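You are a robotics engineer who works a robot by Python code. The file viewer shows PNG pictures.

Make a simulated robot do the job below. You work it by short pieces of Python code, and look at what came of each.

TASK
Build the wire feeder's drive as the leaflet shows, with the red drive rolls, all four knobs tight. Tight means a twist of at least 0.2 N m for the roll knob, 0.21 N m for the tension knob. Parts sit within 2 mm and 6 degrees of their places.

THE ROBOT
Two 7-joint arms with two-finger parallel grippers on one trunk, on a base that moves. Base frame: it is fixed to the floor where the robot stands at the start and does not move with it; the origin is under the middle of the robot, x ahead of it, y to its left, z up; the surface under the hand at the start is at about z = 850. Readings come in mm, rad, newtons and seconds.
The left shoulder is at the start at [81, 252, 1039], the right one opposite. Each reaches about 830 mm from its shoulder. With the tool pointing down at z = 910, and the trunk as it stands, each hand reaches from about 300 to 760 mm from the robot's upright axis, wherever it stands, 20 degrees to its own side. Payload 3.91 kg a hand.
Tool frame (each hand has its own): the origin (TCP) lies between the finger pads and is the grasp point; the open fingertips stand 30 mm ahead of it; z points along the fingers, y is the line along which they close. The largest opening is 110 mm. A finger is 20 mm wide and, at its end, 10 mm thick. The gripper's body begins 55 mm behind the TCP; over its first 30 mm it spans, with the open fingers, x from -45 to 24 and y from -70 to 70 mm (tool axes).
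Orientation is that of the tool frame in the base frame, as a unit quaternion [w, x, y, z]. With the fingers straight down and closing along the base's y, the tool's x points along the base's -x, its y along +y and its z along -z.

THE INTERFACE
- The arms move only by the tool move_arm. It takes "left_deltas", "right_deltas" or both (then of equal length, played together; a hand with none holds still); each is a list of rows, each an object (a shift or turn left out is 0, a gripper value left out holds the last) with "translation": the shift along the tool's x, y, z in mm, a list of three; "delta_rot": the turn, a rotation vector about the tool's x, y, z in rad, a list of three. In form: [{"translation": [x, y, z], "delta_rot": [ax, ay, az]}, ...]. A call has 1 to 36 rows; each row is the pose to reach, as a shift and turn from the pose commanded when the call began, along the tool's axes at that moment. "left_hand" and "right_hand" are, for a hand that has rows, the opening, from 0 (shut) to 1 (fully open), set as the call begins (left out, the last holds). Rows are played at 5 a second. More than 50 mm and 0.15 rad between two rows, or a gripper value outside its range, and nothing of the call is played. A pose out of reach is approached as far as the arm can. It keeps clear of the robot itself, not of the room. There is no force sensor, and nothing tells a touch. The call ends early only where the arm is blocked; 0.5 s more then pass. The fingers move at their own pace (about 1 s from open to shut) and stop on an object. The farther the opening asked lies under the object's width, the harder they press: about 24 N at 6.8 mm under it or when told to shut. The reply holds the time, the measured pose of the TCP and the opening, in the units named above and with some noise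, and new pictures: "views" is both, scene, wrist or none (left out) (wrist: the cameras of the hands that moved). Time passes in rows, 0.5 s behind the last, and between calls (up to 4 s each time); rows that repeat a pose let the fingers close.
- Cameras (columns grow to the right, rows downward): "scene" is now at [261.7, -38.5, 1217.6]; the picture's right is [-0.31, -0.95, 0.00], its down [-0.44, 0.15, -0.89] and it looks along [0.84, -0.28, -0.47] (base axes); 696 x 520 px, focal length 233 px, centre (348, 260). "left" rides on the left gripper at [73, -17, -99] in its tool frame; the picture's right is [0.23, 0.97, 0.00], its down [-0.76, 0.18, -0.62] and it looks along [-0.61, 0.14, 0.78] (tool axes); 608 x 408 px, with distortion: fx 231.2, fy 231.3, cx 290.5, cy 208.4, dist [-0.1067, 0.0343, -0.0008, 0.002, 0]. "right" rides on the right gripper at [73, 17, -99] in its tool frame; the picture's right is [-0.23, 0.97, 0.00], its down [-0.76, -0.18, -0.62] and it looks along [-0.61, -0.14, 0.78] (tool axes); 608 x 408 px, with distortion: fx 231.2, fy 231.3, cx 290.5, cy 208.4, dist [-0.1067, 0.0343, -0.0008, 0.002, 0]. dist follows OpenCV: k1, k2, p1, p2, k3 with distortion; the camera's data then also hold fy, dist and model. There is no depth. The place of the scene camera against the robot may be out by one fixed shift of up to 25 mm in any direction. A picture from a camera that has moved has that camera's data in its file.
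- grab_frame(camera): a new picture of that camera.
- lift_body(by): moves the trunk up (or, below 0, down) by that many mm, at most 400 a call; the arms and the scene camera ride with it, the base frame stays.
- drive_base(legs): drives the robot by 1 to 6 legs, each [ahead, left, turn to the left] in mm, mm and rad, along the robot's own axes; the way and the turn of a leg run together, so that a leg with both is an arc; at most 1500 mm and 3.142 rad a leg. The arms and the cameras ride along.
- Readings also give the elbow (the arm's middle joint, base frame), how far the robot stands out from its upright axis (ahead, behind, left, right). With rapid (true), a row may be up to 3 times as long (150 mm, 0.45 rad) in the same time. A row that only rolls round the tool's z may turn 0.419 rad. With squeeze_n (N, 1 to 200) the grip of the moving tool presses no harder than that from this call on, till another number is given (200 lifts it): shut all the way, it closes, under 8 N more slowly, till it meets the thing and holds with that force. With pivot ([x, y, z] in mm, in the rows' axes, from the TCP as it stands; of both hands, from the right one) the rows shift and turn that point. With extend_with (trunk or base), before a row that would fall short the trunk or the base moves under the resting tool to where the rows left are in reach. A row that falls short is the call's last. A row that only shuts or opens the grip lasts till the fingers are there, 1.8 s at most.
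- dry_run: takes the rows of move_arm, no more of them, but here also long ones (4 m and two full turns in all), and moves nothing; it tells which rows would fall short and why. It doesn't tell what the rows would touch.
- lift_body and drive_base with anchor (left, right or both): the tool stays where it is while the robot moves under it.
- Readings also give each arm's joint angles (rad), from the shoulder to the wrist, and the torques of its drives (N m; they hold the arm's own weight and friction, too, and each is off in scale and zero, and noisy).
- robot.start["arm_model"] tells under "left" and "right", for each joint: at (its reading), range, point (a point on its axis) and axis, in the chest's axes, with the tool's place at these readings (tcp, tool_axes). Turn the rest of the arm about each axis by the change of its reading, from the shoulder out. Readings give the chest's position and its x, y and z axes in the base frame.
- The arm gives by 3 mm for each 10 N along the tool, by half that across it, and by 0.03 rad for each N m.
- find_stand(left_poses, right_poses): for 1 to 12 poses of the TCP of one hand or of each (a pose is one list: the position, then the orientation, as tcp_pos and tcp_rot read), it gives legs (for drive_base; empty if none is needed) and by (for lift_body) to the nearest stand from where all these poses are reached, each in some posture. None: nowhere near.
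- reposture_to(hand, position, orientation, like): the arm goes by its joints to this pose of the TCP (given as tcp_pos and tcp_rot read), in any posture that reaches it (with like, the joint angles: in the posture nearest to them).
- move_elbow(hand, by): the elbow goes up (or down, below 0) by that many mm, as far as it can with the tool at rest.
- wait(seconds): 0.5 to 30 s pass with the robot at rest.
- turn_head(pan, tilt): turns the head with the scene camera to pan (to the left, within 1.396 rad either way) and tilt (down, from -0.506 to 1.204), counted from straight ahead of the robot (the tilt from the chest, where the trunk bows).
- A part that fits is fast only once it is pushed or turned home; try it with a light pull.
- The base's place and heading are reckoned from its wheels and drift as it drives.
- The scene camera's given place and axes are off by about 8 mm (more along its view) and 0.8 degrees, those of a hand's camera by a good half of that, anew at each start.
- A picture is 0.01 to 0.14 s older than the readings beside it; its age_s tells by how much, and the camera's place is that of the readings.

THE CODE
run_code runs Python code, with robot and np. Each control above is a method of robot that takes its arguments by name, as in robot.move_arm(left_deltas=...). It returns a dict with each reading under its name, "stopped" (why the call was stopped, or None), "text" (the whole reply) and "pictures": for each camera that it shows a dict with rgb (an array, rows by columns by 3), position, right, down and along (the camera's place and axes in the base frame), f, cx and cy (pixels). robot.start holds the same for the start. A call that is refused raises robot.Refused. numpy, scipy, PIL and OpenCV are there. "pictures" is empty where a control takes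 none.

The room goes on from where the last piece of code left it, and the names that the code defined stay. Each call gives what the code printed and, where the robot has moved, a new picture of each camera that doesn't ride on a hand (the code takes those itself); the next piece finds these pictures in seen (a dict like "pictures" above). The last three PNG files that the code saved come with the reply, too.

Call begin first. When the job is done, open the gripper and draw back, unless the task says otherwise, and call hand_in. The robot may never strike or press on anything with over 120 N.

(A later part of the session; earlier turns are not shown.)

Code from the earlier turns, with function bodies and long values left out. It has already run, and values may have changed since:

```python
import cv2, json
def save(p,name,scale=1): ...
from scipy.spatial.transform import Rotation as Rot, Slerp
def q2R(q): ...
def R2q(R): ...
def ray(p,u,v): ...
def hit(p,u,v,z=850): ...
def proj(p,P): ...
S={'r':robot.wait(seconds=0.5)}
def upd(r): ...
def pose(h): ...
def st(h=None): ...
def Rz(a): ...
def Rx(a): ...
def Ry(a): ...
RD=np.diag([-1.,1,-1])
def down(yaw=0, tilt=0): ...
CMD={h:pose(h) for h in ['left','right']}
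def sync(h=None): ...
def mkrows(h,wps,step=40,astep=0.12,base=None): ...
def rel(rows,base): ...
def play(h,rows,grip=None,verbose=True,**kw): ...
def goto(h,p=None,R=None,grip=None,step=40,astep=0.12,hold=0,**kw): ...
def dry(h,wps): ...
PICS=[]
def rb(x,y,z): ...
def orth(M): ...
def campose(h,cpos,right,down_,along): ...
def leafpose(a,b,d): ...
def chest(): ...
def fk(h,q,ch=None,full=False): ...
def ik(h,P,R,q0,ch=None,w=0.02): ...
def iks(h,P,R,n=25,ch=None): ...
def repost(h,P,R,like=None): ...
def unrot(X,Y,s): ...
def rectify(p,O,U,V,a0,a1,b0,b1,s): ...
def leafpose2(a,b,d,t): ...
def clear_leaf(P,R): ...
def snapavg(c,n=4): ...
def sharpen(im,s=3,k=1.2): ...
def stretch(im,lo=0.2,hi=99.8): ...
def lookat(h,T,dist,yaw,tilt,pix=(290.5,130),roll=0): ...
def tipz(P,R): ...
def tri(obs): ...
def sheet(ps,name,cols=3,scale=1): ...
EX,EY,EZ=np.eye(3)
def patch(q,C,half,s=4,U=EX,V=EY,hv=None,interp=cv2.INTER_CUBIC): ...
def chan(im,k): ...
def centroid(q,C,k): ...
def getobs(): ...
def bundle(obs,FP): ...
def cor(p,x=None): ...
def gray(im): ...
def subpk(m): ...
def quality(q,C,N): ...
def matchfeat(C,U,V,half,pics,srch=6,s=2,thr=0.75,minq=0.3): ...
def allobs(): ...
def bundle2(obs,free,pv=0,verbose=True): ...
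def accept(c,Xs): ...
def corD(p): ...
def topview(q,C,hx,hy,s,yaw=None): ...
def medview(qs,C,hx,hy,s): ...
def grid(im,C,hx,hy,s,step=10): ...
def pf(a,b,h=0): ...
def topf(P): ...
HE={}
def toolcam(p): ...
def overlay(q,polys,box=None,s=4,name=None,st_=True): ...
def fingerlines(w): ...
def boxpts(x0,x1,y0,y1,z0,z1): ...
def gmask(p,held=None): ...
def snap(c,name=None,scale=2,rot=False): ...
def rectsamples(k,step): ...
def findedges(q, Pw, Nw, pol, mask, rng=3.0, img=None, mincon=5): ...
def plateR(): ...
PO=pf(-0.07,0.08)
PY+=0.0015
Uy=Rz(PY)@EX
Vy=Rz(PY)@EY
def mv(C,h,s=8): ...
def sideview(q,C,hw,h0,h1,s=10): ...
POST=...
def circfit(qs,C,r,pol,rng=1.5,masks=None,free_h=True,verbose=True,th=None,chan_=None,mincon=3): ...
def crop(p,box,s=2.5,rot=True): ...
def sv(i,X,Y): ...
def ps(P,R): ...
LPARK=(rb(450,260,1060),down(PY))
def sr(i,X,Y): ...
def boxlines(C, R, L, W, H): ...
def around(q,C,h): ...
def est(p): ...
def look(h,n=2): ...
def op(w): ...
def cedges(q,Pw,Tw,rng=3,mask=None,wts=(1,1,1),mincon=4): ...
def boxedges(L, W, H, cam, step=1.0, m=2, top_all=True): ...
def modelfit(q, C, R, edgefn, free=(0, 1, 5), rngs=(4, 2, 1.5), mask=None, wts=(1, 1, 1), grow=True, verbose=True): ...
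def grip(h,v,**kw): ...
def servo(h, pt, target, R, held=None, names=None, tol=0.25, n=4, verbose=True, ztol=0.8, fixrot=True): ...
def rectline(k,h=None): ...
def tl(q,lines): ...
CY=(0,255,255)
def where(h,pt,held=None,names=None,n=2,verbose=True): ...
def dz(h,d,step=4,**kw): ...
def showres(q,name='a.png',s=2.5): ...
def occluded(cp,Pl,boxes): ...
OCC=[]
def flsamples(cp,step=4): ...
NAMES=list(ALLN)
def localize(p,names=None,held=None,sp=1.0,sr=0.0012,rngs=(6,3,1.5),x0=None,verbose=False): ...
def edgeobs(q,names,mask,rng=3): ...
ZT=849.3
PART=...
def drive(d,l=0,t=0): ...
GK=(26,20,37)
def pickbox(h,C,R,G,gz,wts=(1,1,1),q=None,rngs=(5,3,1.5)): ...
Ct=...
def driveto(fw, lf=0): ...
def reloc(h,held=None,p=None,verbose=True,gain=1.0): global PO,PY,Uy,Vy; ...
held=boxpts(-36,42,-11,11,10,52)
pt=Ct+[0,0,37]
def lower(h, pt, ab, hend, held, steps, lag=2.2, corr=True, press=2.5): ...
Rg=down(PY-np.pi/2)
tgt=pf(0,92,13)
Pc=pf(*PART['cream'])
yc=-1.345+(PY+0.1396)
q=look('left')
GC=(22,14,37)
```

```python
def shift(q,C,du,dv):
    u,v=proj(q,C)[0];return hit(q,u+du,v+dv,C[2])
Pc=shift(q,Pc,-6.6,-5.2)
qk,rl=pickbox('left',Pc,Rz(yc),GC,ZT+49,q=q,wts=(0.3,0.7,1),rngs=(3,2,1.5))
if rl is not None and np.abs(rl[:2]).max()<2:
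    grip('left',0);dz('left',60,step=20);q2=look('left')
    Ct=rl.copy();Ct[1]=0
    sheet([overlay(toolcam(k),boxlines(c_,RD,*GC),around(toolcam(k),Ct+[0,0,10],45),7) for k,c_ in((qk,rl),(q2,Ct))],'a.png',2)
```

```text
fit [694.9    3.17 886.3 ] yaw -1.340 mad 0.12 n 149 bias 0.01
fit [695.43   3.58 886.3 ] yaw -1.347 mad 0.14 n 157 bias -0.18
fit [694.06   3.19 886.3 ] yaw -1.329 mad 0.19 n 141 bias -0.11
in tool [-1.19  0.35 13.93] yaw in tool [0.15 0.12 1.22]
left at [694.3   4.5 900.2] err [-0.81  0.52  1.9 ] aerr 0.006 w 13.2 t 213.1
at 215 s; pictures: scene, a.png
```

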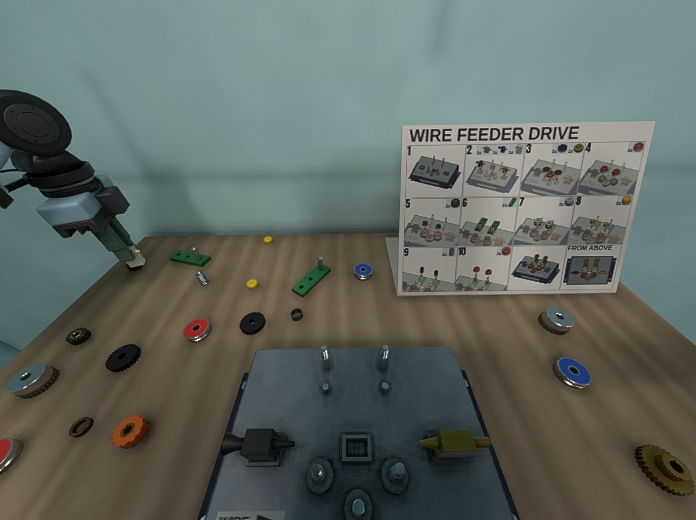

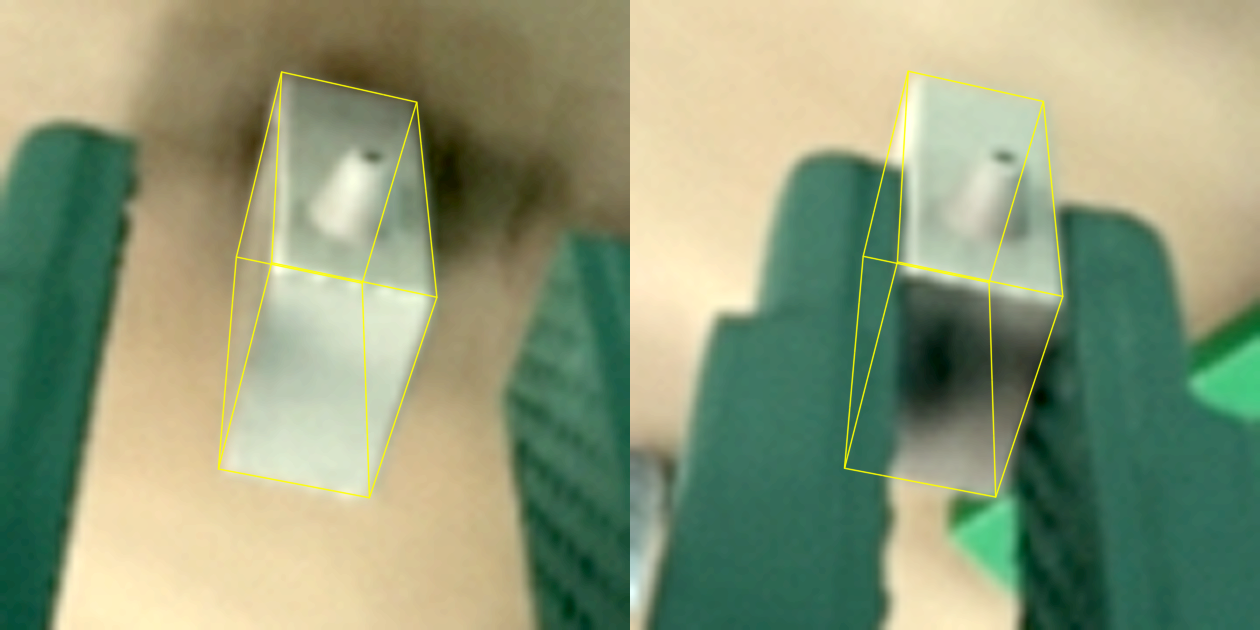

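```python
def servo(h,pt,target,R,held=None,names=None,tol=0.45,n=5,verbose=True,ztol=1.0,gain=0.8):
    for i in range(n+1):
        p=snapavg(h,2);q=localize(p,held=held,names=names);Tp,Tr=q['T'];e=target-(Tp+Tr@pt);er=Rot.from_matrix(R@Tr.T).as_rotvec()
        if verbose: print(' servo e',Rz(PY).T@e,'rot',np.degrees(er),'n',q['n'],'/',len(q['res'][1]),'vis-read',q['d'])
        if (np.linalg.norm(e[:2])<tol and abs(e[2])<ztol) or i==n: break
        if np.linalg.norm(e)>8: print('large error, stop');break
        P0,R0=CMD[h];R1=Rot.from_rotvec(er).as_matrix()@R0 if (i==0 and np.linalg.norm(er)>0.003) else R0
        goto(h,P0+R0@pt+e*(1 if i==0 else gain)-R1@pt,R1,verbose=False)
    return q,e
def back(held=None,yaw=None):
    goto('left',rb(470,230,1030),down(PY if yaw is None else yaw),verbose=False)
    driveto(0)
    goto('left',pf(-10,50,135),down(PY if yaw is None else yaw),verbose=False);reloc('left',held)
def alongray(h,C,z): 
    o=HE[h][0];return o+(C-o)*(z-o[2])/(C[2]-o[2])
Ct=alongray('left',rl,13.4);Ct[1]=0;print(Ct)
held=boxpts(-22,22,-8,8,10,52);pt=Ct+[0,0,37]
back(held,PY-0.8)
Rg=down(PY-np.pi/2);tgt=pf(0,0,13)
goto('left',tgt-Rg@pt+[0,0,50],Rg);reloc('left',held,gain=0.5);tgt=pf(0,0,13);Rg=down(PY-np.pi/2)
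goto('left',tgt-Rg@pt,Rg,step=15)
q,e=servo('left',pt,tgt,Rg,held)
q=lower('left',pt,(0,0),0,held,[3,3,3,3,3,2])
overlay(q,[(rectline('sMo'),CY)]+tl(q,boxlines(Ct,RD,*GC)),(220,100,370,240),5,'a.png');
```

```text
[-0.83  0.   13.4 ]
base [-106.0, -307.7, -0.154] None []
reloc shift [ 0.08  1.15 -0.3 ] rot [0.13 0.1  0.05] n 293 / 294 mad 0.09
left at [ 359.7 -366.4 1018.1] err [ 1.21 -0.14  0.4 ] aerr 0.005 w 13.2 t 222.9
reloc shift [ 0.41 -0.87  0.57] rot [0.06 0.19 0.05] n 151 / 154 mad 0.10
left at [ 359.7 -368.6  969.8] err [ 1.  -1.9  2.1] aerr 0.006 w 13.2 t 224.6
 servo e [-0.96  1.05 -1.73] rot [-0.17  0.05 -0.09] n 95 / 96 vis-read [ 0.17  0.68 -0.23]
 servo e [-0.17 -0.88  0.15] rot [ 0.34 -0.03  0.38] n 95 / 99 vis-read [ 0.75 -0.47 -0.15]
 servo e [0.01 0.3  0.24] rot [ 0.36 -0.03  0.46] n 94 / 98 vis-read [ 0.27 -0.27  0.08]
 vis [ 0.02 -0.23 12.79] read [-0.23 -0.02 12.67] cmd [-1.1   0.35 11.39] w 13.2 tq [17.51, 1.0, 7.79, -1.63, 0.01, -0.11, 0.07]
 vis [ 0.14 -0.12  9.62] read [ 0.55 -0.2   9.08] cmd [-1.1   0.35  8.39] w 13.2 tq [17.47, 0.98, 7.72, -1.43, -0.06, -0.08, 0.07]
 vis [-0.08 -0.17  6.52] read [-0.71  0.17  6.74] cmd [-1.1   0.35  5.39] w 13.2 tq [17.16, 1.11, 7.92, -1.34, -0.15, -0.11, 0.04]
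 vis [-0.06 -0.16  2.57] read [-0.09 -0.02  2.21] cmd [-1.1   0.35  2.39] w 13.2 tq [17.45, 0.86, 7.28, -1.91, -0.01, -0.09, 0.04]
 vis [-0.08 -0.16  0.74] read [-0.74  0.35 -0.21] cmd [-1.1   0.35 -0.61] w 13.2 tq [16.55, 0.39, 7.28, -1.38, -0.05, -0.1, -0.01]
 vis [ 0.05 -0.19  0.74] read [-0.6   0.29 -0.27] cmd [-1.1   0.35 -3.61] w 13.2 tq [15.06, 0.71, 5.68, -1.55, -0.38, 0.06, 0.02]
 lag 3.0 at h 0.7
at 233 s; pictures: scene, a.png
```

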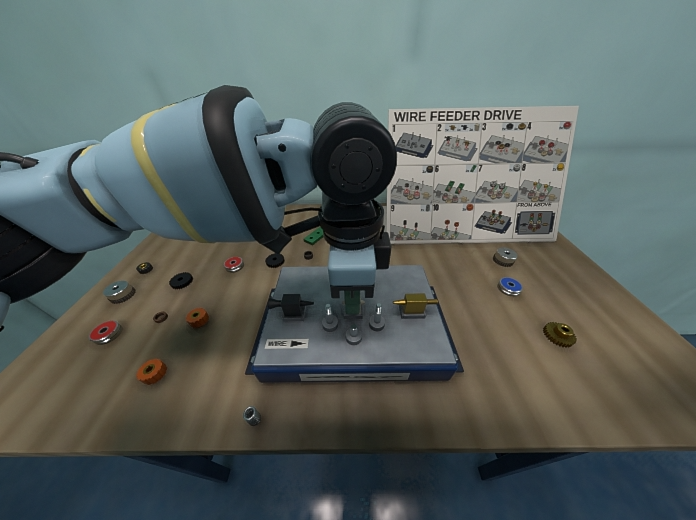

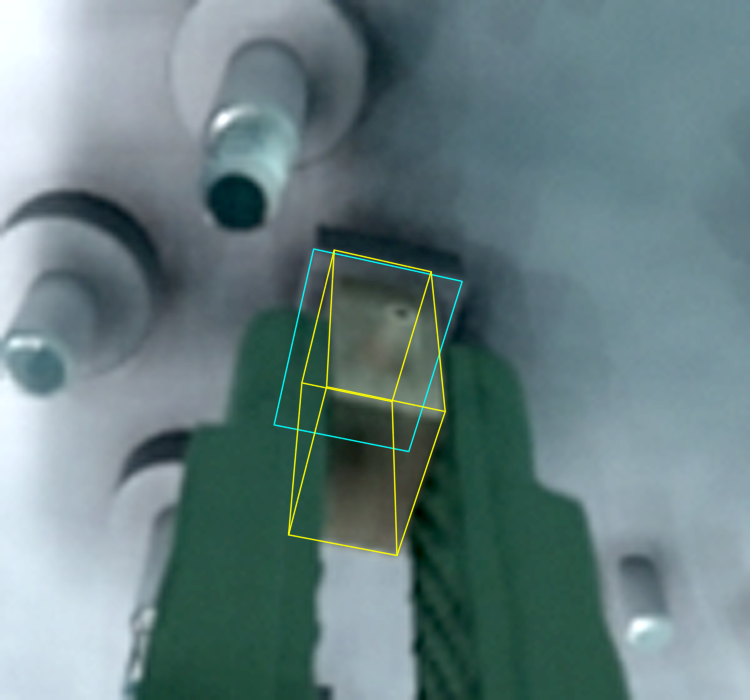

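```python
dz('left',-2);where('left',pt,held);dz('left',5)
grip('left',op(24));dz('left',70,step=20)
OCC.append(([-7.5,-18,0],[7.5,18,38]));NAMES.remove('sMi')
def servo(h,pt,target,R,held=None,names=None,tol=0.45,n=5,verbose=True,ztol=1.0,gain=0.8):
    for i in range(n+1):
        p=snapavg(h,2);q=localize(p,held=held,names=names);Tp,Tr=q['T'];e=target-(Tp+Tr@pt);er=Rot.from_matrix(R@Tr.T).as_rotvec()
        if verbose: print(' servo e',Rz(PY).T@e,'rot',np.degrees(er),'n',q['n'],'/',len(q['res'][1]),'vis-read',q['d'])
        if (np.linalg.norm(e[:2])<tol and abs(e[2])<ztol) or i==n: break
        if np.linalg.norm(e)>8: print('large error, stop');break
        P0,R0=CMD[h];R1=Rot.from_rotvec(er*0.7).as_matrix()@R0 if (i==0 and np.linalg.norm(er)>0.009) else R0
        goto(h,P0+R0@pt+e*(1 if i==0 else gain)-R1@pt,R1,verbose=False)
    return q,e
def cyledges(spec,cam,n=72):
    # spec: list of (r,z,which) ; which: 'all','far','near' (outline halves as seen from cam, object frame z up)
    P=[];T=[];th=np.linspace(0,2*np.pi,n,endpoint=False);N=np.c_[np.cos(th),np.sin(th),0*th];Tn=np.c_[-np.sin(th),np.cos(th),0*th]
    for r,z,w in spec:
        p=N*r+[0,0,z];near=((cam-p)*N).sum(1)>0
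        k=np.ones(n,bool) if w=='all' else near if w=='near' else ~near
        if r<8: k=k&(np.arange(n)%2==0)
        P.append(p[k]);T.append(Tn[k])
    return np.concatenate(P),np.concatenate(T)
def cyllines(C,R,spec):
    th=np.linspace(0,2*np.pi,25);return [C+(np.c_[r*np.cos(th),r*np.sin(th),0*th+z])@R.T for r,z,w in spec]
def cylfit(q,C,spec,R=np.eye(3),**kw):
    return modelfit(q,C,R,lambda c:cyledges(spec,c),free=kw.pop('free',(0,1)),**kw)[0]
GEAR=[(21,0,'far'),(21,-9,'near')]
Pg=pf(*PART['gear1']);Pg[2]=ZT+9
yg=PY-np.pi/2
goto('left',[Pg[0],Pg[1],1000],down(yg),grip=op(62));goto('left',[Pg[0],Pg[1],905],down(yg),step=30)
q=look('left');Pg=cylfit(q,Pg,GEAR,mask=gmask(q),rngs=(7,4,2.5))
overlay(q,cyllines(Pg,np.eye(3),GEAR+[(5.3,0,0)]),around(q,Pg,60),7,'a.png');
```

```text
vis [ 0.06 -0.21  0.68] read [-0.59  0.22 -0.35] cmd [-1.1   0.35 -5.61] w 13.2 tq [12.63, 0.18, 3.57, -0.84, -0.5, 0.3, 0.02]
left at [ 358.5 -366.4  954.1] err [ 0.79 -0.36  0.01] aerr 0.006 w 24.0 t 235.0
left at [ 532.8  -24.7 1001. ] err [-1.07  1.11  1.  ] aerr 0.008 w 62.1 t 238.8
left at [535.1 -26.2 904.1] err [ 1.23 -0.39 -0.9 ] aerr 0.008 w 62.1 t 240.1
fit [532.05 -26.34 858.3 ] yaw 0.000 mad 0.34 n 73 bias -0.14
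at 241 s; pictures: scene, a.png
```

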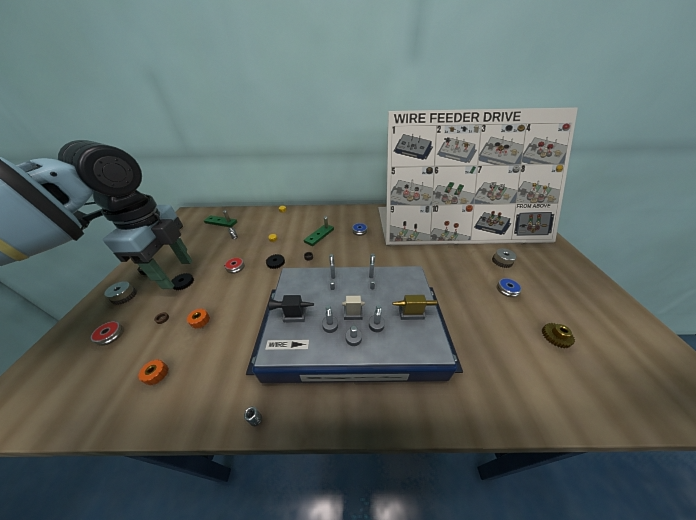

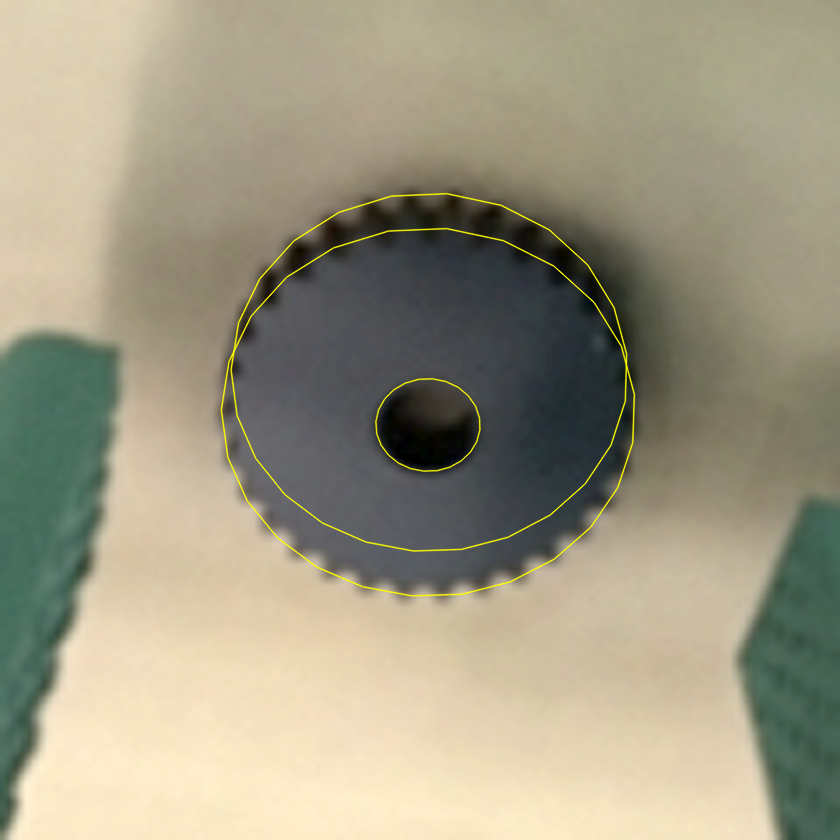

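```python
def pickcyl(h,C,spec,gz,yaw,q=None,wts=(1,1,1),hover=None,rngs=(3,2.5),ofs=(0,0)):
    # C: top centre (already roughly fitted); gz: TCP height at the grip
    R=down(yaw);q=look(h) if q is None else q
    C=cylfit(q,C,spec,mask=gmask(q),wts=wts,rngs=rngs,verbose=False)
    if np.linalg.norm((C-q['T'][0])[:2])>3:
        off=CMD[h][0]-q['T'][0];goto(h,[C[0]+off[0],C[1]+off[1],CMD[h][0][2]],R,verbose=False)
        q=look(h);C=cylfit(q,C,spec,mask=gmask(q),wts=wts,rngs=rngs,verbose=False)
    off=CMD[h][0]-q['T'][0]
    goto(h,[C[0]+off[0],C[1]+off[1],gz+0.6*off[2]],R,step=12,verbose=False)
    for i in range(3):
        q=look(h);C=cylfit(q,C,spec,mask=gmask(q),wts=wts,rngs=rngs)
        Tp,Tr=q['T'];rl=Tr.T@(C-Tp);print('in tool',rl,'tip z over table %.1f'%(Tp[2]-30-ZT))
        if np.abs(rl[:2]).max()<1.0 or np.abs(rl[:2]).max()>4 or i==2: break
        goto(h,CMD[h][0]+(C-Tp)*[1,1,0],verbose=False)
    return q,rl
def inhand(h,rl,spec,wts=(1,1,1),rngs=(2.5,2,1.5),free=(0,1)):
    p=look(h,3);qt=toolcam(p);C0=rl.copy();C0[1]=0
    C=cylfit(qt,C0,spec,R=RD,mask=fmask(p),wts=wts,rngs=rngs,free=free)
    return qt,C
def fmask(p):
    q=toolcam(cor(p));w=p['w']+1;m=np.zeros((408,608),np.uint8)
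    for sg in(-1,1):
        for b in[boxpts(-10,10,sg*(w/2),sg*(w/2+10),-45,30),boxpts(-10,12,sg*(w/2),sg*(w/2+16),-45,8)]:
            cv2.fillConvexPoly(m,cv2.convexHull(np.round(proj(q,b)).astype(np.int32)),1)
    return cv2.dilate(m,np.ones((5,5),np.uint8))
qk,rl=pickcyl('left',Pg,GEAR,ZT+32,yg,q=q)
if np.abs(rl[:2]).max()<2:
    grip('left',0);dz('left',50,step=20)
    qt,Ct=inhand('left',rl,GEAR)
    sheet([overlay(k,cyllines(c_,RD,GEAR+[(5.3,0,0)]),around(k,Ct,50),7) for k,c_ in((toolcam(qk),rl),(qt,Ct))],'a.png',2)
```

```text
fit [532.21 -25.5  858.3 ] yaw 0.000 mad 0.42 n 71 bias -0.40
in tool [ 0.6  -0.19 23.37] tip z over table 2.4
left at [532.6 -25.6 881.5] err [0.36 0.09 0.06] aerr 0.008 w 39.3 t 242.9
fit [ 0.57  0.54 23.37] yaw 3.142 mad 0.40 n 39 bias -0.33
at 244 s; pictures: scene, a.png
```

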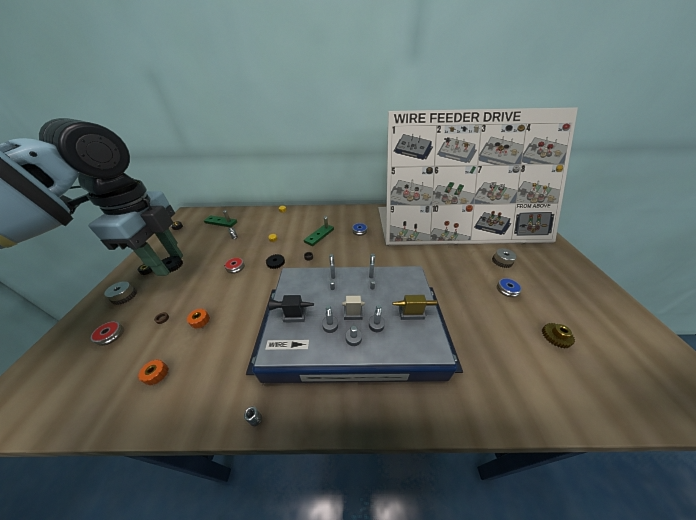

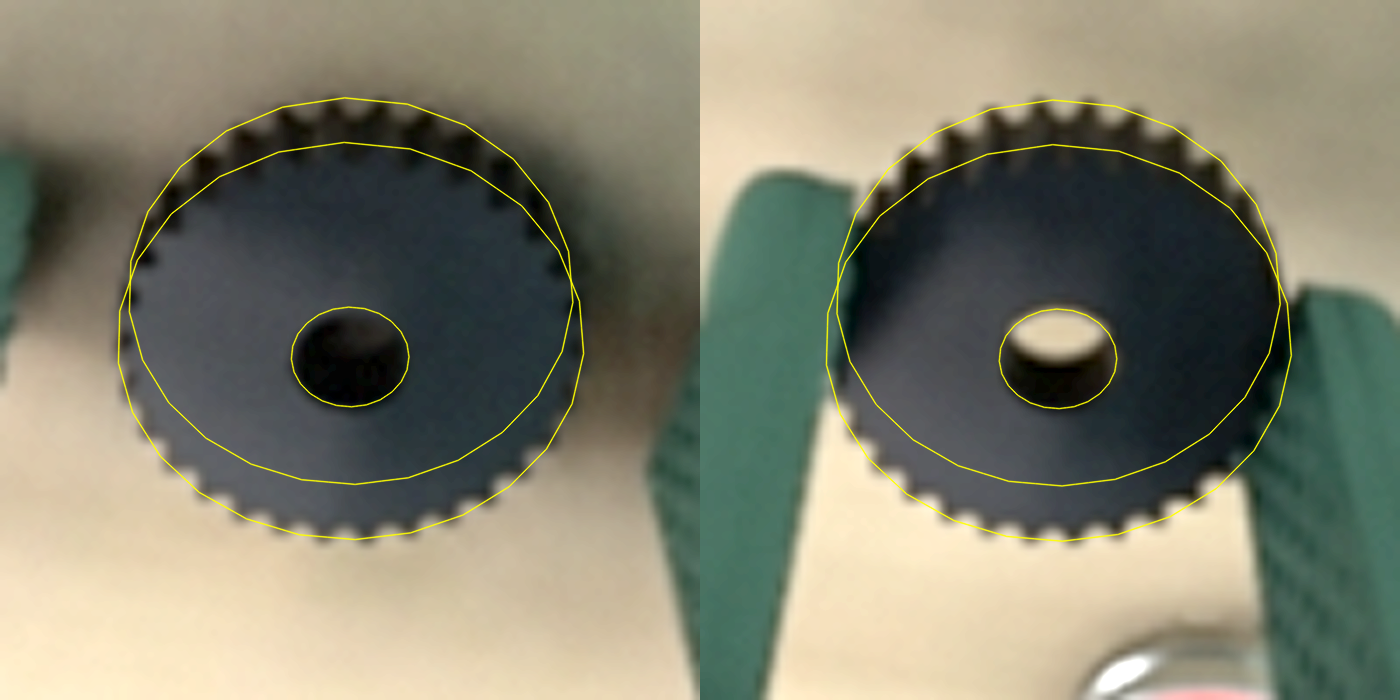

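```python
def place_on(h,name,pt,yaw,h0,steps,held,via=60,ab=None,lag=2.2):
    a,b=POST[name][:2] if ab is None else ab;Rg=down(yaw);tgt=pf(a,b,h0)
    P=tgt-Rg@pt
    cur=CMD[h][0];zs=max(cur[2],P[2]+30,pf(0,0,125)[2])
    rows=mkrows(h,[([cur[0],cur[1],zs],CMD[h][1]),([P[0],P[1],zs],Rg)])
    play(h,rows,verbose=False)
    goto(h,P+[0,0,4],Rg,step=15,verbose=False)
    q,e=servo(h,pt,tgt,Rg,held)
    if np.linalg.norm(e[:2])>0.9: print('not centred');return q
    return lower(h,pt,(a,b),0,held,steps,lag=lag)
held=boxpts(-23,23,-23,23,22,34);pt=Ct+[0,0,9]
q=place_on('left','shL',pt,PY-np.pi/2,52,[4,4,9,4,4,8,8,3,3],held)
overlay(q,tl(q,cyllines(Ct,RD,GEAR+[(5.3,0,0)])),(200,90,390,260),5,'a.png');
```

```text
servo e [-0.57 -0.98 -5.  ] rot [ 0.1  -0.16  0.32] n 133 / 158 vis-read [-0.04 -0.05 -0.55]
 servo e [-1.03  0.34  0.88] rot [ 0.07 -0.08  0.35] n 142 / 146 vis-read [ 0.33 -0.83 -0.4 ]
 servo e [-0.3   0.1  -0.28] rot [ 0.   -0.17  0.28] n 129 / 149 vis-read [0.05 0.25 0.2 ]
 vis [-20.18  34.85  52.15] read [-20.2   34.67  52.08] cmd [-21.84  34.29  51.7 ] w 39.3 tq [16.91, 0.21, 7.98, -1.81, -0.07, -0.12, 0.05]
 vis [-20.14  34.55  48.39] read [-20.46  34.7   49.04] cmd [-22.    34.39  47.7 ] w 39.3 tq [16.9, 0.8, 7.42, -2.02, 0.01, -0.07, 0.03]
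 vis [-20.53  34.56  44.04] read [-21.14  34.72  44.36] cmd [-22.19  34.65  43.7 ] w 39.3 tq [17.35, 0.47, 7.86, -2.25, -0.05, -0.16, 0.07]
 vis [-20.37  35.06  34.81] read [-21.03  34.87  35.05] cmd [-22.14  34.92  34.7 ] w 39.3 tq [17.14, 0.85, 7.57, -2.13, 0.0, -0.14, 0.06]
 vis [-20.8   34.54  30.38] read [-20.19  35.6   30.73] cmd [-22.14  34.92  30.7 ] w 39.3 tq [16.72, 1.12, 7.65, -2.1, 0.01, -0.08, 0.1]
 vis [-20.6   35.05  27.52] read [-20.08  35.05  27.42] cmd [-21.93  35.2   26.7 ] w 39.3 tq [16.56, 1.1, 7.5, -1.72, 0.04, -0.36, 0.07]
 vis [-20.55  34.27  18.68] read [-20.76  35.37  18.77] cmd [-21.93  35.2   18.7 ] w 39.3 tq [17.11, 0.69, 8.07, -1.31, 0.02, -0.03, 0.05]
 vis [-20.57  34.47  10.75] read [-21.02  34.59  11.74] cmd [-21.88  35.63  10.7 ] w 39.3 tq [16.73, 0.66, 7.66, -1.81, 0.0, -0.13, 0.09]
 vis [-20.45  34.51  10.19] read [-20.46  33.55  10.58] cmd [-21.81  35.95   7.7 ] w 39.3 tq [15.08, 0.31, 6.0, -1.07, -0.02, -0.04, 0.02]
 vis [-20.47  34.46   9.98] read [-19.8   34.25  10.94] cmd [-21.81  36.25   4.7 ] w 39.3 tq [12.92, 0.35, 4.68, -0.76, -0.04, -0.22, 0.06]
 lag 4.8 at h 10.0
at 262 s; pictures: scene, a.png
```

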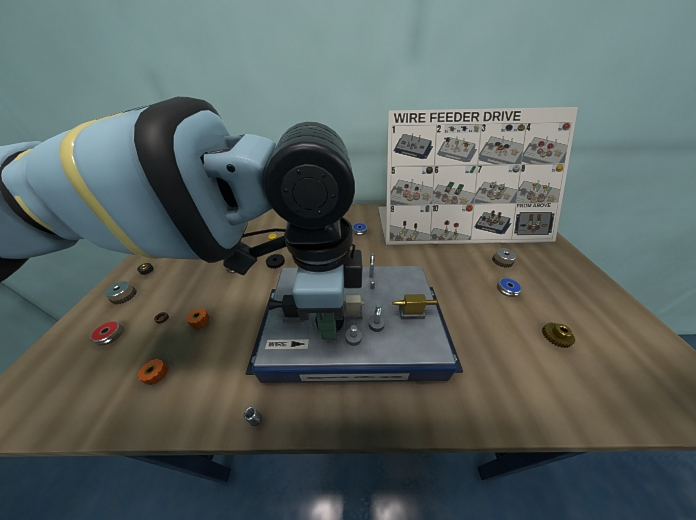

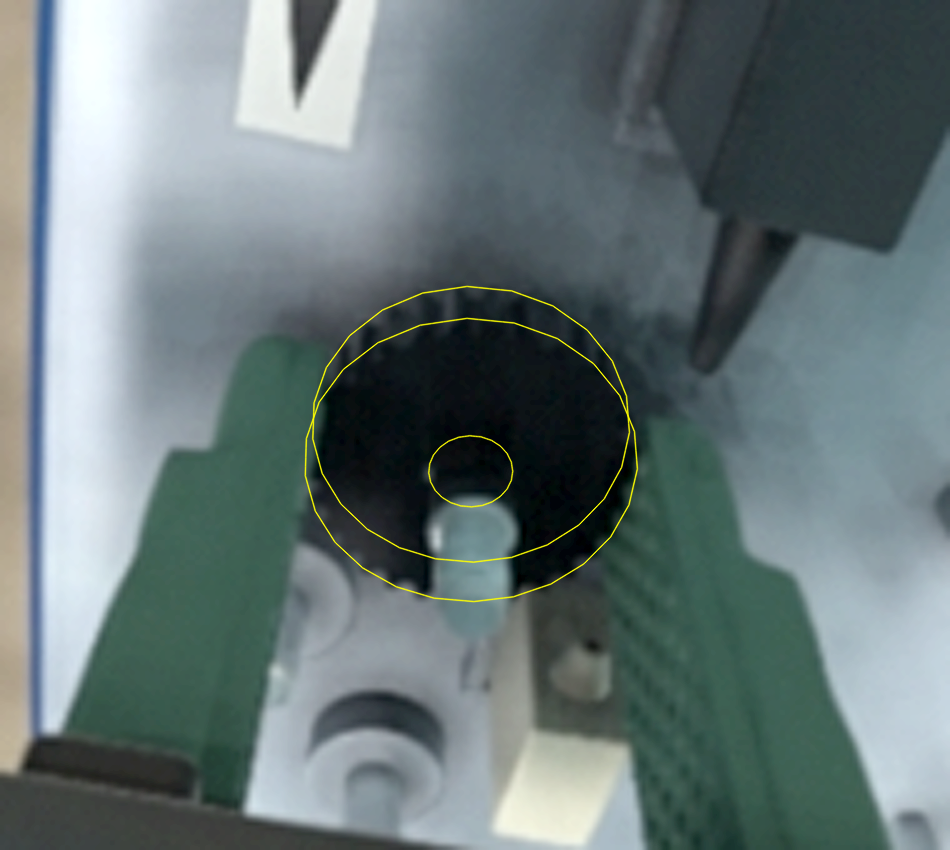

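```python
def lower(h,pt,ab,hcorr,held,steps,lag=2.2,corr=True):
    q=where(h,pt,held,verbose=False);off0=q['a'][2]-q['c'][2];out=[]
    for d in steps:
        e=np.array([ab[0]-q['a'][0],ab[1]-q['a'][1],0]);e=e*0.6 if (corr and q['a'][2]>hcorr and 0.3<np.linalg.norm(e)<2) else e*0
        goto(h,CMD[h][0]+Rz(PY)@e+[0,0,-d],step=4,verbose=False);q=where(h,pt,held,verbose=False)
        lg=q['a'][2]-q['c'][2]-off0;t=S['r'][h+'_joint torques']
        print(' at',q['a'],'lag %.1f'%lg,'tq',t[0],t[2],t[4],t[5],t[6])
        if lg>lag: break
    q['lag']=lg
    return q
def place_on(h,name,pt,yaw,h0,steps,held,ab=None,lag=2.2,hcorr=None):
    a,b=POST[name][:2] if ab is None else ab;Rg=down(yaw);tgt=pf(a,b,h0)
    P=tgt-Rg@pt
    cur=CMD[h][0];zs=max(cur[2],P[2]+30,pf(0,0,125)[2])
    play(h,mkrows(h,[([cur[0],cur[1],zs],CMD[h][1]),([P[0],P[1],zs],Rg)]),verbose=False)
    goto(h,P+[0,0,3],Rg,step=15,verbose=False)
    q,e=servo(h,pt,tgt,Rg,held)
    if np.linalg.norm(e[:2])>0.9: print('not centred');return q
    return lower(h,pt,(a,b),h0-4 if hcorr is None else hcorr,held,steps,lag=lag)
def release(h,q,w,up=70):
    dz(h,max(0,q['lag']-0.5));grip(h,op(w),verbose=False);dz(h,25,step=8);dz(h,up-25,step=25)
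def hover(h,name,top,yaw,w,spec,gap=16,wts=(1,1,1),rngs=(7,4,2.5),zs=None,show=False):
    C=pf(*PART[name]);C[2]=ZT+top;R=down(yaw);cur=CMD[h][0];zs=max(cur[2],1000) if zs is None else zs
    play(h,mkrows(h,[([cur[0],cur[1],zs],CMD[h][1]),([C[0],C[1],zs],R)]),grip=op(w),verbose=False)
    goto(h,[C[0],C[1],C[2]+30+gap],R,step=30,verbose=False)
    q=look(h);C1=cylfit(q,C,spec,mask=gmask(q),wts=wts,rngs=rngs);print('shift from map',C1-C)
    if show: overlay(q,cyllines(C1,np.eye(3),spec),around(q,C1,70),5,'a.png')
    return q,C1
def take(h,C,spec,gz,yaw,q,wts=(1,1,1),lines=None,lift=50,size=50,name='a.png',**kw):
    qk,rl=pickcyl(h,C,spec,gz,yaw,q=q,wts=wts);lines=spec if lines is None else lines
    if np.abs(rl[:2]).max()<2:
        grip(h,0,**kw);dz(h,lift,step=20)
        qt,Ct=inhand(h,rl,spec,wts)
        sheet([overlay(k,cyllines(c_,RD,lines),around(k,Ct,size),int(300/size)) for k,c_ in((toolcam(qk),rl),(qt,Ct))],name,2)
        return Ct
    print('NOT gripped');overlay(qk,[],around(qk,C,80),5,name)
goto('left',CMD['left'][0]+Rz(PY)@[0,-1.3,0],verbose=False)
release('left',q,48)
q,C=hover('left','gear2',9,yg,60,GEAR)
if np.linalg.norm((C-pf(*PART['gear2']))[:2])<5: Ct=take('left',C,GEAR,ZT+32,yg,q,lines=GEAR+[(5.3,0,0)])
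else: overlay(q,cyllines(C,np.eye(3),GEAR),around(q,C,100),4,'a.png')
```

```text
fit [ 566.08 -218.35  858.3 ] yaw 0.000 mad 0.32 n 72 bias -0.31
shift from map [-3.81  3.49  0.  ]
at 270 s; pictures: scene, a.png
```

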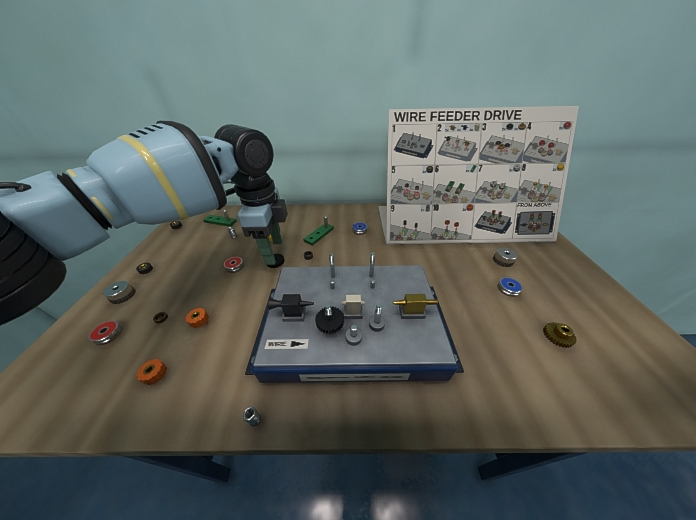

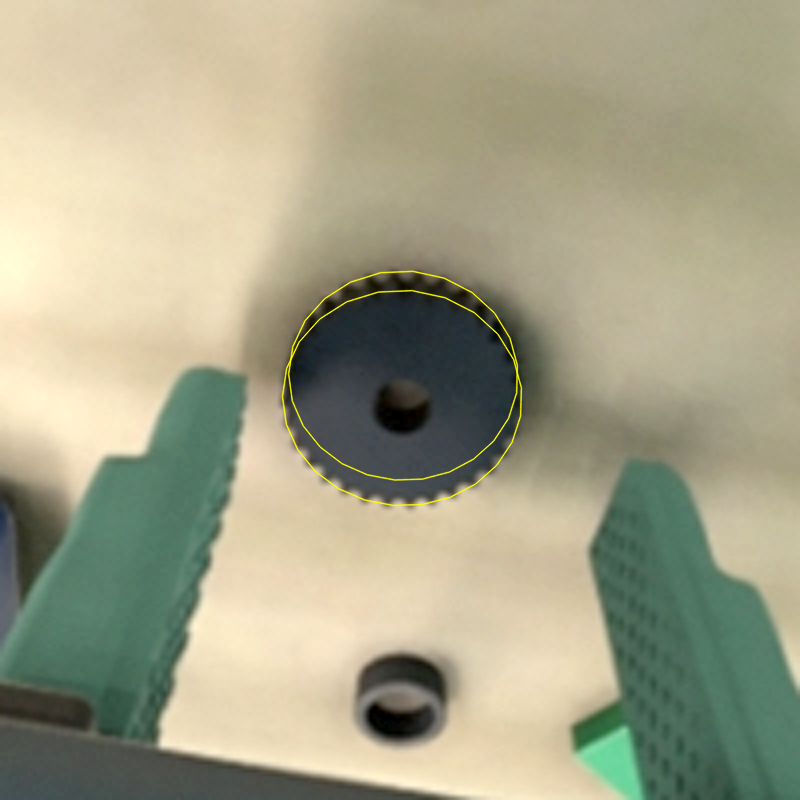

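```python
Ct=take('left',C,GEAR,ZT+32,yg,q,lines=GEAR+[(5.3,0,0)])
OCC.append(([-42,13,9],[1,57,19]))
if Ct is not None:
    held=boxpts(-23,23,-23,23,22,34);pt=Ct+[0,0,9]
    q=place_on('left','shR',pt,PY-np.pi/2,52,[4,4,9,4,4,8,8,3,2],held)
    overlay(q,tl(q,cyllines(Ct,RD,GEAR+[(5.3,0,0)])),(200,90,390,260),4,'b.png');
```

```text
fit [ 565.21 -218.3   858.3 ] yaw 0.000 mad 0.40 n 72 bias -0.15
in tool [ 0.92 -0.25 22.27] tip z over table 1.3
left at [ 566.7 -220.7  881.1] err [ 1.71 -1.71  0.18] aerr 0.004 w 39.1 t 273.5
fit [ 1.06  0.64 22.27] yaw 3.142 mad 0.25 n 36 bias -0.26
 servo e [-0.84  1.21 -3.73] rot [ 0.   -0.12  0.25] n 68 / 71 vis-read [ 0.99 -0.46  0.8 ]
 servo e [ 0.23 -1.   -0.41] rot [ 0.1  -0.04  0.24] n 67 / 70 vis-read [0.51 0.04 0.24]
 servo e [-0.78 -0.   -0.17] rot [ 0.09 -0.08  0.35] n 67 / 72 vis-read [ 0.64  0.05 -0.73]
 servo e [-0.26  0.2   0.43] rot [ 0.08 -0.08  0.34] n 69 / 71 vis-read [ 0.97 -0.13  0.21]
 at [-20.18 -35.2   47.99] lag 0.4 tq 17.37 7.88 -0.07 -0.08 0.03
 at [-20.2  -35.54  43.64] lag 0.1 tq 17.53 7.63 -0.03 -0.04 0.06
 at [-20.99 -34.83  34.41] lag -0.2 tq 17.49 7.71 -0.11 -0.13 0.07
 at [-20.58 -35.59  30.33] lag -0.2 tq 16.84 7.71 0.1 -0.32 0.11
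 at [-20.67 -34.99  26.93] lag 0.4 tq 17.42 7.71 0.0 -0.1 0.01
 at [-20.19 -35.41  19.28] lag 0.7 tq 17.02 6.95 0.07 -0.73 0.01
 at [-20.21 -34.9   11.13] lag 0.6 tq 17.48 8.09 -0.04 -0.1 0.02
 at [-20.16 -34.97  10.08] lag 2.5 tq 16.04 6.5 0.01 -0.07 0.09
at 292 s; pictures: scene, a.png, b.png
```

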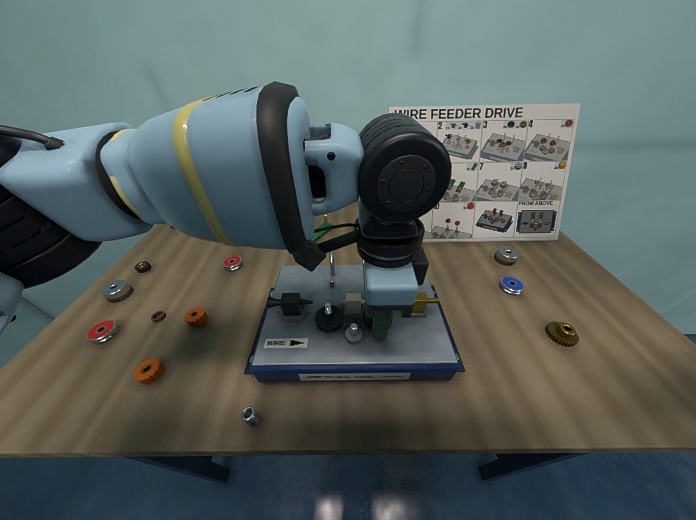

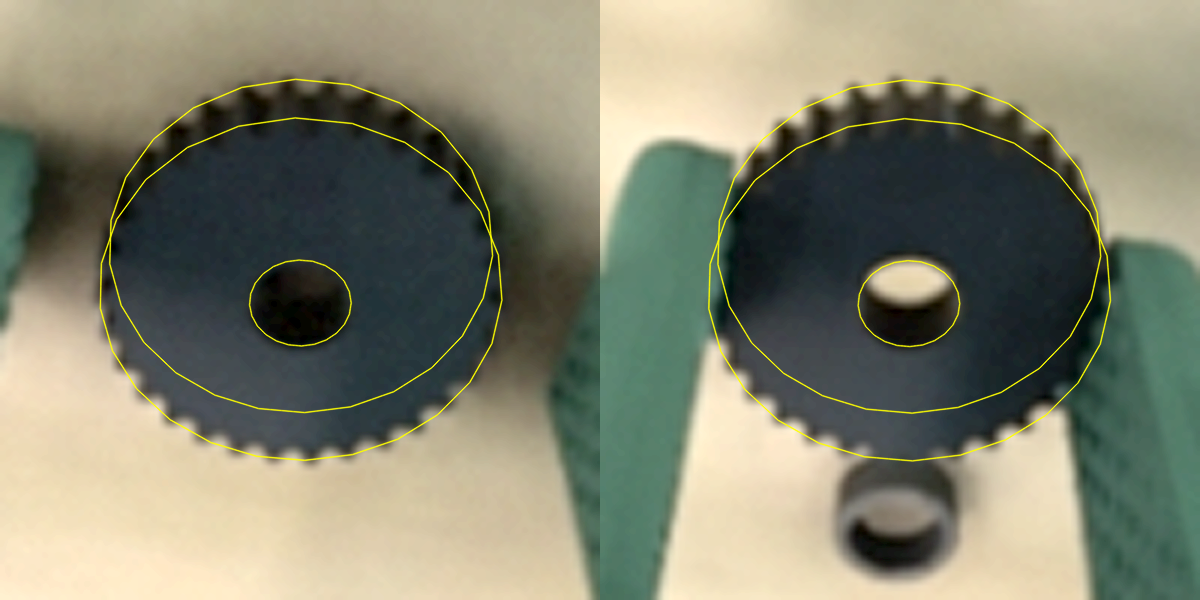

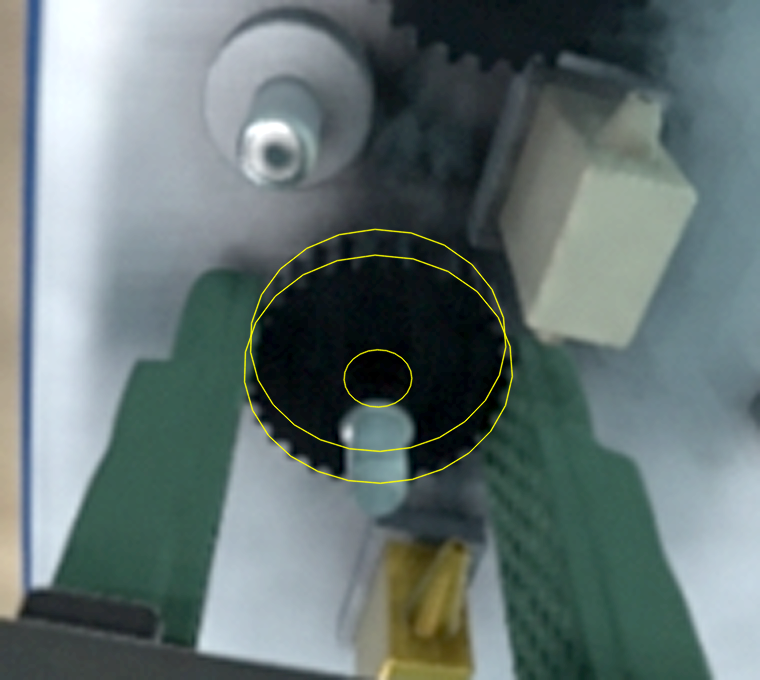

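```python
release('left',q,48)
OCC.append(([-42,-57,9],[1,-13,19]))
goto('left',*LPARK)
HUB=[(11,0,'far'),(5.3,0,'all'),(21,-14,'far'),(21,-23,'near')]
q,C=hover('right','pinion',23,PY,40,HUB,wts=(1,1,0.5),zs=1030)
overlay(q,cyllines(C,np.eye(3),HUB),around(q,C,60),6,'a.png');
```

```text
left at [ 373.5 -112.4 1060.4] err [1.57 1.82 0.4 ] aerr 0.009 w 48.1 t 298.1
fit [ 297.29 -705.49  872.3 ] yaw 0.000 mad 0.27 n 142 bias -0.12
shift from map [-0.42 -0.6   0.  ]
at 302 s; pictures: scene, a.png
```

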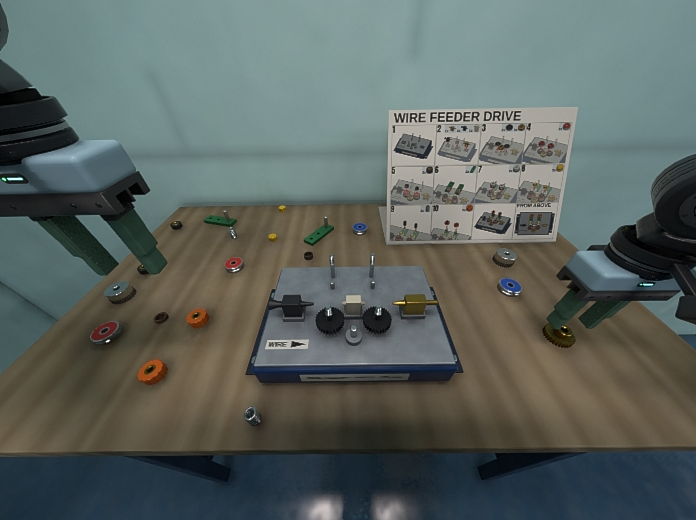

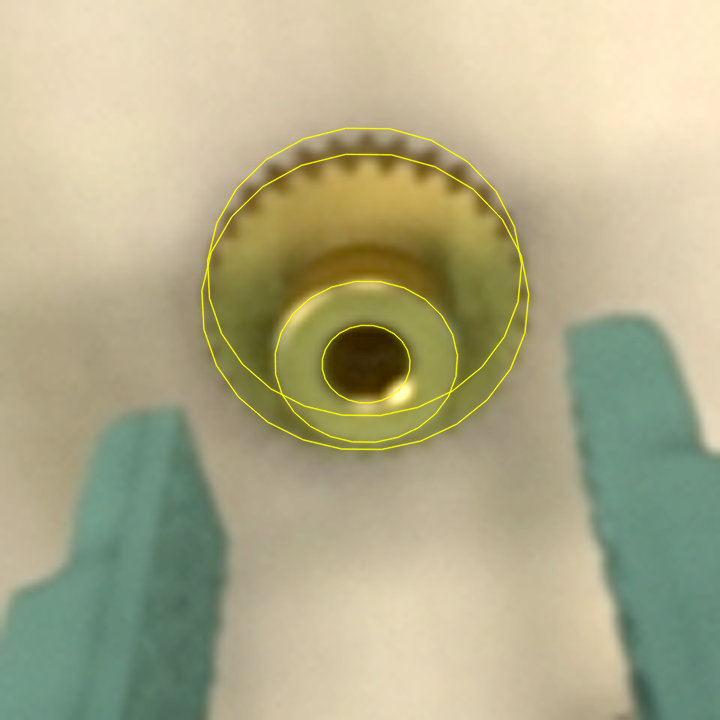

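```python
HUB=[(11,0,'far'),(5.3,0,'all'),(20.7,-12,'far'),(20.7,-21,'near')]
C=hit(q,*proj(q,C)[0],ZT+21)
Ct=take('right',C,HUB,ZT+41.5,PY,q,wts=(1,1,0.5))
```

```text
fit [ 297.53 -705.48  870.3 ] yaw 0.000 mad 0.26 n 122 bias -0.09
in tool [ 0.57 -0.3  18.87] tip z over table 9.9
right at [ 298.1 -704.7  889.6] err [ 1.51  1.65 -1.49] aerr 0.005 w 20.8 t 303.6
fit [ 0.11  0.53 18.87] yaw 3.142 mad 0.40 n 91 bias 0.52
at 305 s; pictures: scene, a.png
```

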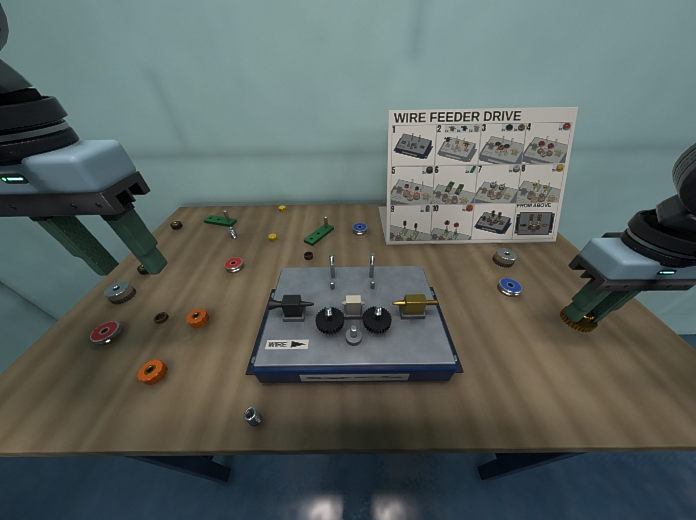

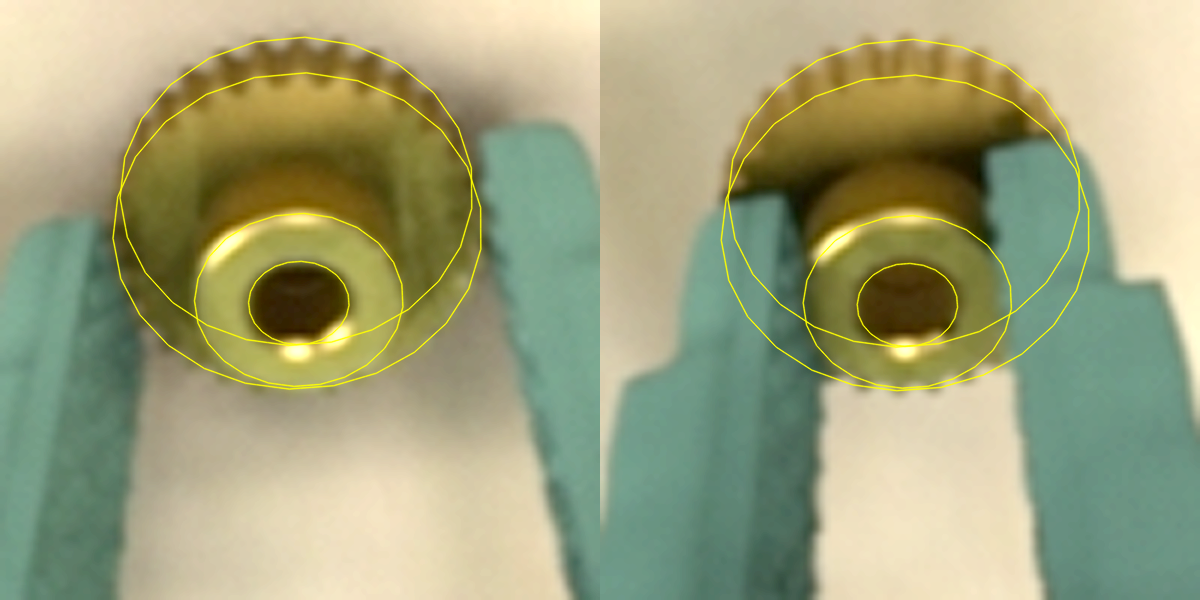

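```python
Ct=np.array([0.3,0.3,18.9]);held=boxpts(-23,23,-23,23,18,42);pt=Ct+[0,0,21]
q=place_on('right','shM',pt,PY,31,[3,3,4,3,3,3,2,2],held,hcorr=27)
overlay(q,tl(q,cyllines(Ct,RD,HUB)),(200,90,390,260),5,'a.png');
```

```text
servo e [-1.42 -0.55 -0.99] rot [-0.24 -0.14  0.25] n 88 / 114 vis-read [ 1.1  -0.88  0.18]
 servo e [-0.51  0.6  -0.73] rot [-0.24 -0.12  0.22] n 90 / 114 vis-read [ 1.1  -0.89  0.23]
 servo e [0.35 0.48 0.18] rot [-0.27 -0.03  0.18] n 91 / 112 vis-read [ 0.45 -0.92  0.49]
 servo e [-0.11  0.5   0.45] rot [-0.25 -0.04  0.19] n 93 / 113 vis-read [ 0.71 -0.84  0.43]
 servo e [-1.22 -0.47 -0.22] rot [-0.23 -0.09  0.16] n 94 / 117 vis-read [ 1.02 -0.63 -0.07]
 servo e [-0.2  -0.65 -0.42] rot [-0.19 -0.04  0.19] n 91 / 113 vis-read [ 0.83  0.21 -0.33]
 at [-41.66   0.51  28.87] lag 0.5 tq 14.47 12.18 0.13 0.01 -0.11
 at [-41.97  -0.24  24.64] lag -0.7 tq 14.21 12.0 0.47 -0.17 -0.12
 at [-42.27  -0.18  21.22] lag -0.2 tq 13.74 12.19 0.16 0.02 -0.12
 at [-42.24  -0.23  18.1 ] lag -0.3 tq 14.81 12.15 0.14 -0.01 -0.14
 at [-42.02  -0.6   15.31] lag -0.1 tq 13.86 11.65 0.27 -0.38 -0.16
 at [-41.88  -0.51  12.13] lag -0.3 tq 14.26 12.01 0.15 -0.05 -0.18
 at [-41.77  -0.54  10.6 ] lag 0.2 tq 14.09 11.4 0.17 0.04 -0.13
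 at [-42.05  -0.45  10.6 ] lag 2.2 tq 12.67 9.36 0.54 0.05 -0.13
at 323 s; pictures: scene, a.png
```

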